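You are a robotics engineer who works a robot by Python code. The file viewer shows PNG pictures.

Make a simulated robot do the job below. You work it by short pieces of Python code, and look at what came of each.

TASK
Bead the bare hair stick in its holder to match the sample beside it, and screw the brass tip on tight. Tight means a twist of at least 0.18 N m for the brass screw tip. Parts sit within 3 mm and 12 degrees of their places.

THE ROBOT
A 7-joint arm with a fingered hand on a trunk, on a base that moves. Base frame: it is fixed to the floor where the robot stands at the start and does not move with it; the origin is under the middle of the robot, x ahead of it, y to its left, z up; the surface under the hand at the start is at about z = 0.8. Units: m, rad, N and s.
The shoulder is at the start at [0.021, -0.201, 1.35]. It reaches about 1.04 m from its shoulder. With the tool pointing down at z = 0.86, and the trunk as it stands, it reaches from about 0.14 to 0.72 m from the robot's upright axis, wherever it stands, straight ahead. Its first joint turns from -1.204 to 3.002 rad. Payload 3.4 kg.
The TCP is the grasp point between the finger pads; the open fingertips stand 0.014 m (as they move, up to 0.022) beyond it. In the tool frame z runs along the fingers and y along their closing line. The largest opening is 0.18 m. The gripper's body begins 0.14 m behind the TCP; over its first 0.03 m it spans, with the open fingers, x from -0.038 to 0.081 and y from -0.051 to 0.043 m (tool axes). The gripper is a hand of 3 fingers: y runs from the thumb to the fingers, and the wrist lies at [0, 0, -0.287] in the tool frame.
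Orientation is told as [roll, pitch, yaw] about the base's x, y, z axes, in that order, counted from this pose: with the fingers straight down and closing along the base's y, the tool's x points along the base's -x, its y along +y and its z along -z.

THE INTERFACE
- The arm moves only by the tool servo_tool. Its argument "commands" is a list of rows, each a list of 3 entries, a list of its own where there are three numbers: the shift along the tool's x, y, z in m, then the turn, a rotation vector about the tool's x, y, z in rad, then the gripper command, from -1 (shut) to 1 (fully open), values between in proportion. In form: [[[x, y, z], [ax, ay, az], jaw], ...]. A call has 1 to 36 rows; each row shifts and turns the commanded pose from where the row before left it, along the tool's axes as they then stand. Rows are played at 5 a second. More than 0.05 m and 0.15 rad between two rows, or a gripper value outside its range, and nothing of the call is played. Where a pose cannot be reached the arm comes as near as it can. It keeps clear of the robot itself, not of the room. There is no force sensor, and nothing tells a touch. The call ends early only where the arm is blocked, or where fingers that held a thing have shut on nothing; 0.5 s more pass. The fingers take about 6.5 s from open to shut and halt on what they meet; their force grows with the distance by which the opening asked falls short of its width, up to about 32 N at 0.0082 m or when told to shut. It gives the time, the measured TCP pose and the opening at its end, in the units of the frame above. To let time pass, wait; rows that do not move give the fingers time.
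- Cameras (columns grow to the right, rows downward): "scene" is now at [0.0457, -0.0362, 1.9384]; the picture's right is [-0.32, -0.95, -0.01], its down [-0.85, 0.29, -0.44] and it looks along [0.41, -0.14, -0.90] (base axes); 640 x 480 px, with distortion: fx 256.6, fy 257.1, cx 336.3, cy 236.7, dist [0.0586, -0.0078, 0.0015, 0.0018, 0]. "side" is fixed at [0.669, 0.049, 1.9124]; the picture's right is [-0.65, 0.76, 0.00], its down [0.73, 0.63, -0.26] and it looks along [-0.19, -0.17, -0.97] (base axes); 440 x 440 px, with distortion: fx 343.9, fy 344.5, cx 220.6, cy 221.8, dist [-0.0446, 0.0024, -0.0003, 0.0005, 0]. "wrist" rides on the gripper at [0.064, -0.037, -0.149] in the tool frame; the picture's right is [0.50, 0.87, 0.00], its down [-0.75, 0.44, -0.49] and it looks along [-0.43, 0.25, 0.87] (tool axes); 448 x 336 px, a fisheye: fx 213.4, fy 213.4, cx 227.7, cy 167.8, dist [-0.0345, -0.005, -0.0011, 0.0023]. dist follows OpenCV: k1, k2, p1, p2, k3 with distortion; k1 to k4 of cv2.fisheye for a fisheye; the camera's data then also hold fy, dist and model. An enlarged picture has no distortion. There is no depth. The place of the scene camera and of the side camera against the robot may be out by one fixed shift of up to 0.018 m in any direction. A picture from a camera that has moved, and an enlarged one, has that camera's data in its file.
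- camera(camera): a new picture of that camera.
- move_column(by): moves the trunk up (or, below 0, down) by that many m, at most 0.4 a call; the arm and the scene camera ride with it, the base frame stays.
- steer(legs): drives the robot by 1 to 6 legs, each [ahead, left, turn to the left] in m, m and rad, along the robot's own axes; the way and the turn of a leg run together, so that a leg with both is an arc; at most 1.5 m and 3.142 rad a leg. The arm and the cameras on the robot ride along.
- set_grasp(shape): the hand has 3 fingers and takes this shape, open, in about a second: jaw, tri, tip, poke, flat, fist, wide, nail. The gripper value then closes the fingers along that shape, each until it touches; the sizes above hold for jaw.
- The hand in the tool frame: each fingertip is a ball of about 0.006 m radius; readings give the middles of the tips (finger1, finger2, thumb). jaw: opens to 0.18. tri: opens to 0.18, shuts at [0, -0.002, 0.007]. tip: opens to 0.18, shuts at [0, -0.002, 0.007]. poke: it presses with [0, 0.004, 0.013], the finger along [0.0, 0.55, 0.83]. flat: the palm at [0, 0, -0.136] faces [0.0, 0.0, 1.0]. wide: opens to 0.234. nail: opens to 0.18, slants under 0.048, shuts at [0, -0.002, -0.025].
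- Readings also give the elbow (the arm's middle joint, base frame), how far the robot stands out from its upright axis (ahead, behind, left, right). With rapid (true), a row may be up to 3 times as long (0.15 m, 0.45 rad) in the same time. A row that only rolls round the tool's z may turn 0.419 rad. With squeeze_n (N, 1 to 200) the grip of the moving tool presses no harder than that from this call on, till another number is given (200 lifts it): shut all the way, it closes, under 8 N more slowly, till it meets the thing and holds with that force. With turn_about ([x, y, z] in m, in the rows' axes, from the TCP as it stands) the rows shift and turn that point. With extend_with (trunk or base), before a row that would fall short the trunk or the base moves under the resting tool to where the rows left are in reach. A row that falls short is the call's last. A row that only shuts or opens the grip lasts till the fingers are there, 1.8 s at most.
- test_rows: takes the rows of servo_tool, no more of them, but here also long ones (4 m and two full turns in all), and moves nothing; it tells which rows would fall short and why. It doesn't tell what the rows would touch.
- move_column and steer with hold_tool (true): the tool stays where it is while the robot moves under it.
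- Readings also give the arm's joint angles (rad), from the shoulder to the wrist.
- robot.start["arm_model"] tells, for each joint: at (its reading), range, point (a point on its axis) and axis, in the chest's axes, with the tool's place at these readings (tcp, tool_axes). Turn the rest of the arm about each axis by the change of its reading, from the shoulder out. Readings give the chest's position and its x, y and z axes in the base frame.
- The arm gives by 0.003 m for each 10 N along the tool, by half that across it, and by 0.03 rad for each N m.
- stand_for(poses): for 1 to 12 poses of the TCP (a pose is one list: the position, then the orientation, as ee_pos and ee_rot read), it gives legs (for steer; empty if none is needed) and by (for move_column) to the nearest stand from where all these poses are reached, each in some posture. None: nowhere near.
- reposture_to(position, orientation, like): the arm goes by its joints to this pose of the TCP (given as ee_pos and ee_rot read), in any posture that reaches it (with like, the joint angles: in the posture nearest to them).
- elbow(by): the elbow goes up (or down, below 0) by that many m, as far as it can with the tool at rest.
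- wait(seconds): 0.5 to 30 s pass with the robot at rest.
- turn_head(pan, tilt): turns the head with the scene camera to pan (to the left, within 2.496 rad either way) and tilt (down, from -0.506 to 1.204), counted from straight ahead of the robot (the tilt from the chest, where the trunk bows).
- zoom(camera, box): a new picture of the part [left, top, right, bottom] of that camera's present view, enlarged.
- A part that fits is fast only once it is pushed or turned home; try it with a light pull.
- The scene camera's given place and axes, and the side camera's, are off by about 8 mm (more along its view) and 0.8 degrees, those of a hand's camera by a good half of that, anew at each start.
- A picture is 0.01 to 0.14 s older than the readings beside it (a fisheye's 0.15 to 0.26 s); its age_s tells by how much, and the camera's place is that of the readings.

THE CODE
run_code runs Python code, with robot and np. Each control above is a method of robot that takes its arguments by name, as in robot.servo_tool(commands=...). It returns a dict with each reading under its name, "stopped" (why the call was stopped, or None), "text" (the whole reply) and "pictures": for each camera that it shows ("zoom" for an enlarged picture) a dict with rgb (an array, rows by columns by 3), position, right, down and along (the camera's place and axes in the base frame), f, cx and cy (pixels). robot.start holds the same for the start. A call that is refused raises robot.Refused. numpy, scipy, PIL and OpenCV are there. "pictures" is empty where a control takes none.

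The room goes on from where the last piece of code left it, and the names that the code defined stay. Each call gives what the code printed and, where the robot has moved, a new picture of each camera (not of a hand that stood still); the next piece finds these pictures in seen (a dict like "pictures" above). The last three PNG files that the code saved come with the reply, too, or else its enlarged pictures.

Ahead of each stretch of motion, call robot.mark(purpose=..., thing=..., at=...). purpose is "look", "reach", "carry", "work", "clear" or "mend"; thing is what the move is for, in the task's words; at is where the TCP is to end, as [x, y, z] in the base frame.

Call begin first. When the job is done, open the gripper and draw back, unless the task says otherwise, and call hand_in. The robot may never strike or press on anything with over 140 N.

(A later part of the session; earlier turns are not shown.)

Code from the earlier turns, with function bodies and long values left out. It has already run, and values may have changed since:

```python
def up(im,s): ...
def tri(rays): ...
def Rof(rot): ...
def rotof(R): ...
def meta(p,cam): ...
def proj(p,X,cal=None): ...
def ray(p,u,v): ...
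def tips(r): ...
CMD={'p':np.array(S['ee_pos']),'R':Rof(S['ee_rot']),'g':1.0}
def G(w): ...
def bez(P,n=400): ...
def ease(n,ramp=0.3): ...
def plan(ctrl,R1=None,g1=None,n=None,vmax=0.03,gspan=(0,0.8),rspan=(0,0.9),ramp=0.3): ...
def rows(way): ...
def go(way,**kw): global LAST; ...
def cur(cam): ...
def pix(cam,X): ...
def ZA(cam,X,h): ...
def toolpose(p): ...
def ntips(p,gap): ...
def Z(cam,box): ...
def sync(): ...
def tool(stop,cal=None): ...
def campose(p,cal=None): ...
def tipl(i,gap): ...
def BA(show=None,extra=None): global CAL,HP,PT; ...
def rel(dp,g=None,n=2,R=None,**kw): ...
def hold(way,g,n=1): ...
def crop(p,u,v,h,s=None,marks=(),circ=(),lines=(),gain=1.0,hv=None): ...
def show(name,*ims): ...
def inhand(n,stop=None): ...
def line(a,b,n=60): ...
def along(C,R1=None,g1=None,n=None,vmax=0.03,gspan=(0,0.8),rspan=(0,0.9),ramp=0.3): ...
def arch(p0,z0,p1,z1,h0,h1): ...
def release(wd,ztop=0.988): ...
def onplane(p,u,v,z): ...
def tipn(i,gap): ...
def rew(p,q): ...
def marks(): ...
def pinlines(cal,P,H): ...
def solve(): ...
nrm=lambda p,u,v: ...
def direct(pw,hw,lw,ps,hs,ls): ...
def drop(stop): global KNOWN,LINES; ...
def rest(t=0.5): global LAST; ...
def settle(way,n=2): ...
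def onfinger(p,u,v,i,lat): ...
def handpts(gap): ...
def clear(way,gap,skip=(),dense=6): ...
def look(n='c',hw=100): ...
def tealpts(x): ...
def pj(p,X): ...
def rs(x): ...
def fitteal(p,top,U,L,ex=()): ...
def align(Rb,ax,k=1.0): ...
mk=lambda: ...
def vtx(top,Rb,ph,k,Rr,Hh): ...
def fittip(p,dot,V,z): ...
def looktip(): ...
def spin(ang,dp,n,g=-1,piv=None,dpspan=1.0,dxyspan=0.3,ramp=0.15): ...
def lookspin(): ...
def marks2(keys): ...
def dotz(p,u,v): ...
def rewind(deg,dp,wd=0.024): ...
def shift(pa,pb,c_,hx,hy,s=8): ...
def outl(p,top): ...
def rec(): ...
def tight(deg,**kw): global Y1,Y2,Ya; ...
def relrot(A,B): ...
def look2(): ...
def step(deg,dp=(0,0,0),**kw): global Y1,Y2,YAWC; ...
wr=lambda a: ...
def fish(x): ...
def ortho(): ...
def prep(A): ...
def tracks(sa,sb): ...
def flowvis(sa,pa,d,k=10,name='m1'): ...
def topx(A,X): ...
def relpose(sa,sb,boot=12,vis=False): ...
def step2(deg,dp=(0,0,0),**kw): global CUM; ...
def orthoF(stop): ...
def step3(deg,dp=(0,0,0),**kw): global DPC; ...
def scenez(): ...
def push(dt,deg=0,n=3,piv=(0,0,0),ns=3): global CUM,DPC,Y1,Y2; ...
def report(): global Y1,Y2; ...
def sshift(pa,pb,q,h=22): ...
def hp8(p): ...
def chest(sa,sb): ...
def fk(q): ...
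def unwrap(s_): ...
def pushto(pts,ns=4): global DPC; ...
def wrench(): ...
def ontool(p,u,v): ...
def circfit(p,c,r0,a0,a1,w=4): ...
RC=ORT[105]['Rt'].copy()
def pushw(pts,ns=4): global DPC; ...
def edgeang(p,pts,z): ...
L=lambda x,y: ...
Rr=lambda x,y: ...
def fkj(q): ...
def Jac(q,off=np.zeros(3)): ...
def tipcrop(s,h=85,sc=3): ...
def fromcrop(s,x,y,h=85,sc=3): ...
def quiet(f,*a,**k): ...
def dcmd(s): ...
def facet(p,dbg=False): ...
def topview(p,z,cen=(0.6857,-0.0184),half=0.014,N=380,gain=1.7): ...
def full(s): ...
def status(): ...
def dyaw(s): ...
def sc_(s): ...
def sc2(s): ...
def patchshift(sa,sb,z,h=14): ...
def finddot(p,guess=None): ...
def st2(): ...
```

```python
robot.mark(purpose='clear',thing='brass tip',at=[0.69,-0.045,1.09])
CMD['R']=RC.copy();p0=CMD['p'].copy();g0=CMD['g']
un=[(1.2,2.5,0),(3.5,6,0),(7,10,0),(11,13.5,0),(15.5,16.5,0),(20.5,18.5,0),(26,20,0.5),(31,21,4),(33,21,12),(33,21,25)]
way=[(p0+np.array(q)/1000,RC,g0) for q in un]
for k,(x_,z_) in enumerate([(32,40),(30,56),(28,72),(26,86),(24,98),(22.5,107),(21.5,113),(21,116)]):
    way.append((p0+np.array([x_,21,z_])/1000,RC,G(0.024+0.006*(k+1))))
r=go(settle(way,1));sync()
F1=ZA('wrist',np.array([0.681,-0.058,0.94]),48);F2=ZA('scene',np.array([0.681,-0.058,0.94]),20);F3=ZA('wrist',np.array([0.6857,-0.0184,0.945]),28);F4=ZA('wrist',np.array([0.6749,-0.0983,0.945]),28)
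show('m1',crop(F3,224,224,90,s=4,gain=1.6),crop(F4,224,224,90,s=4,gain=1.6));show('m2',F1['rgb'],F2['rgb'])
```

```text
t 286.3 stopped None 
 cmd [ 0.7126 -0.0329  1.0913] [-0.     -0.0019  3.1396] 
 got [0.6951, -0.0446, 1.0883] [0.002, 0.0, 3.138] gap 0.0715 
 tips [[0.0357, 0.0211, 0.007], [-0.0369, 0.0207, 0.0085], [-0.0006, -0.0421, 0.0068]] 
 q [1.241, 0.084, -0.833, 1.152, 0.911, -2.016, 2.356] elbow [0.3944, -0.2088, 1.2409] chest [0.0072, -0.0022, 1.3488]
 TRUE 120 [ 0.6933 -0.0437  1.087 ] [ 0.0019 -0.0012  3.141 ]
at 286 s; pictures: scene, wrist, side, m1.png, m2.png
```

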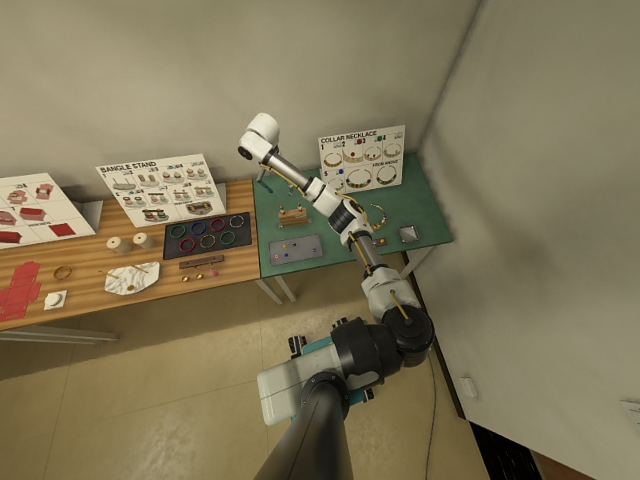

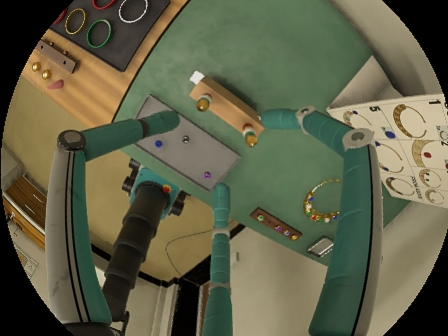

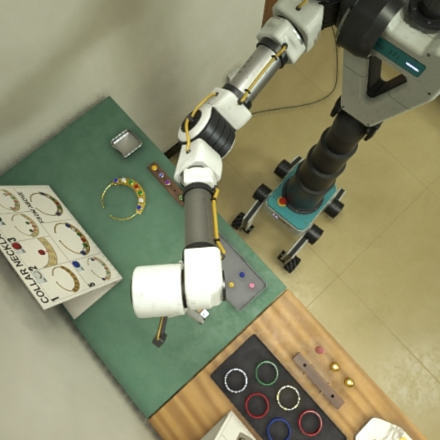

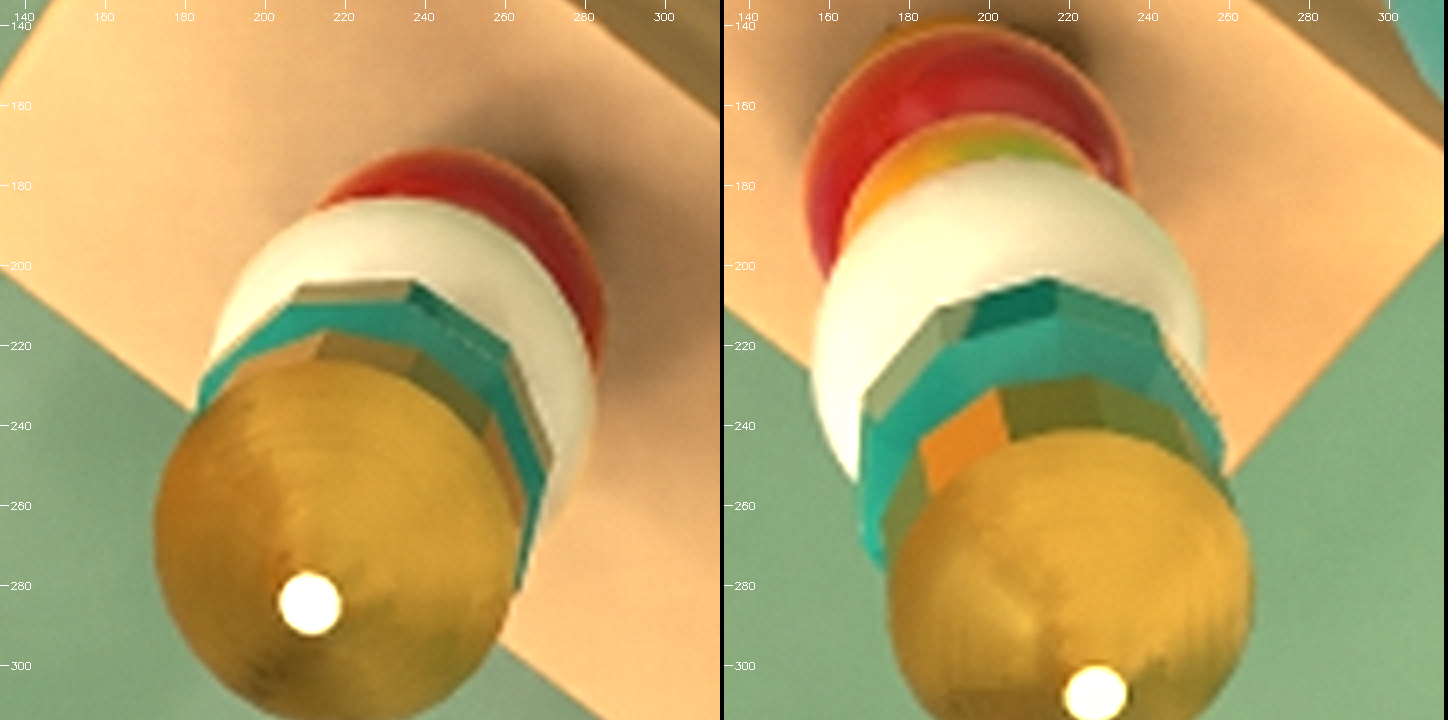

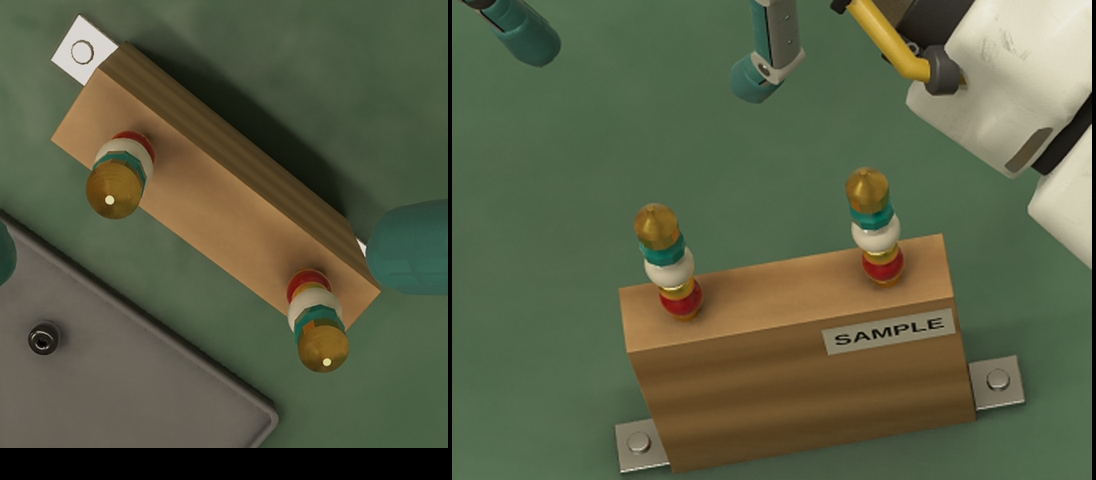

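```python
print('facet',facet(F3))
S1=ZA('scene',np.array([0.6857,-0.0184,0.945]),12);S2=ZA('scene',np.array([0.6749,-0.0983,0.945]),12)
w1=(134+(310+.5)/4-.5,134+(603+.5)/4-.5);w2=(134+(1096-724+.5)/4-.5,134+(694+.5)/4-.5)
ims=[]
for S_,Fp,w in((S1,F3,w1),(S2,F4,w2)):
    P=[onplane(Fp,*w,z) for z in (0.9795,)];print(P);q=proj(S_,P[0]-[0,0,0.036])
    ims.append(crop(S_,q[0],q[1],55,hv=90,s=5,gain=1.6,marks=[proj(S_,x) for x in P]))
show('m1',*ims)
T1=Z('scene',[240,110,460,275]);show('m2',T1['rgb'])
```

```text
facet (np.float64(18.83702766523985), array([685.4048, -17.8568]), 84, np.float64(0.01257357616209731))
[array([ 0.6856, -0.0178,  0.9795])]
[array([ 0.6748, -0.0972,  0.9795])]
at 286 s; pictures: m1.png, m2.png
```

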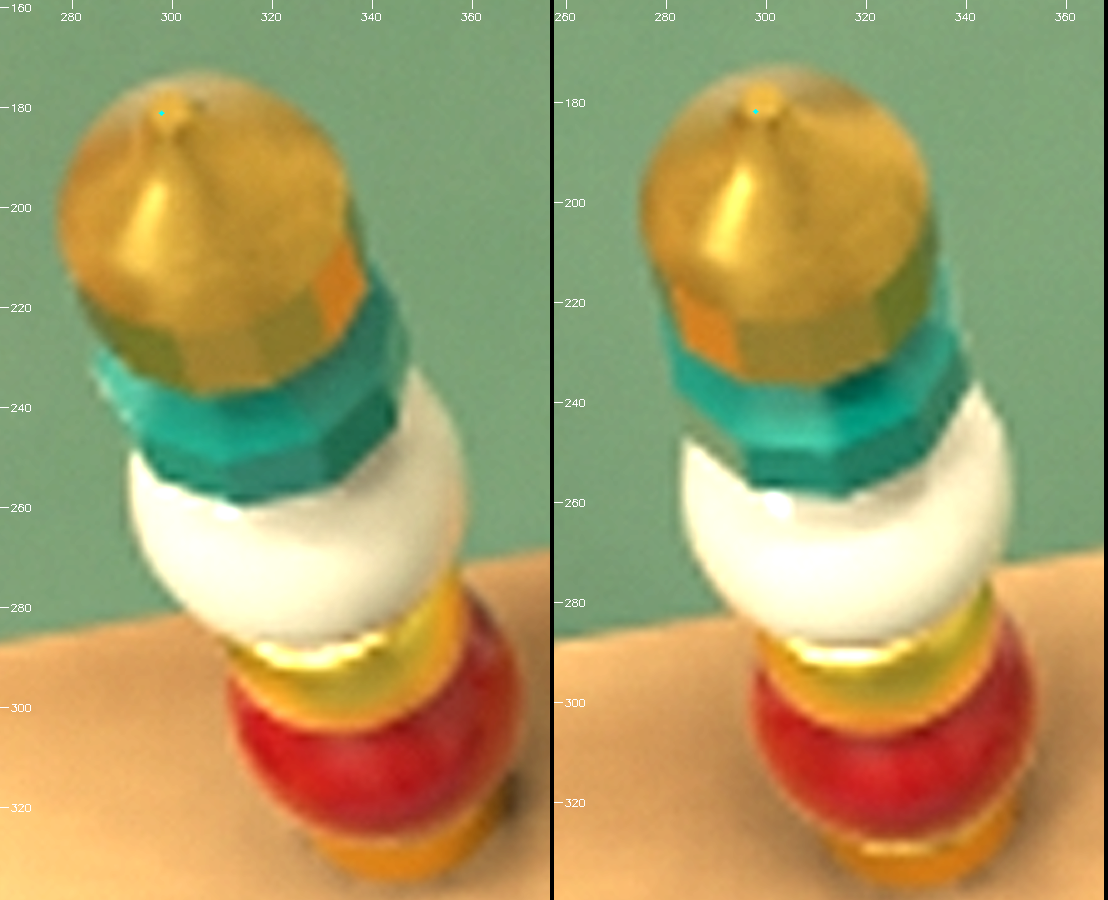

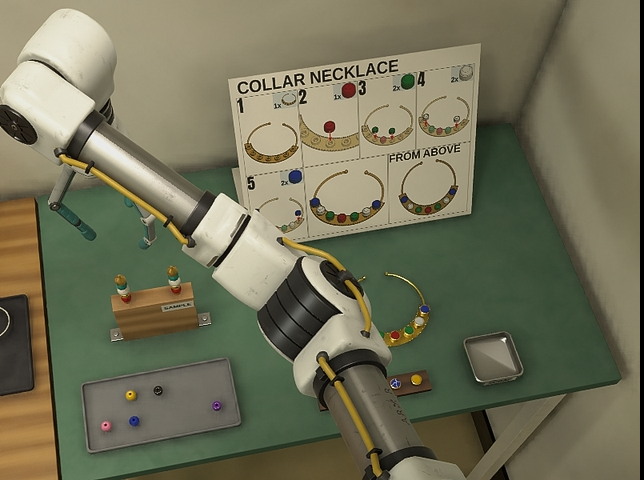

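Request:
hand_in()

```text
Handed in.
```

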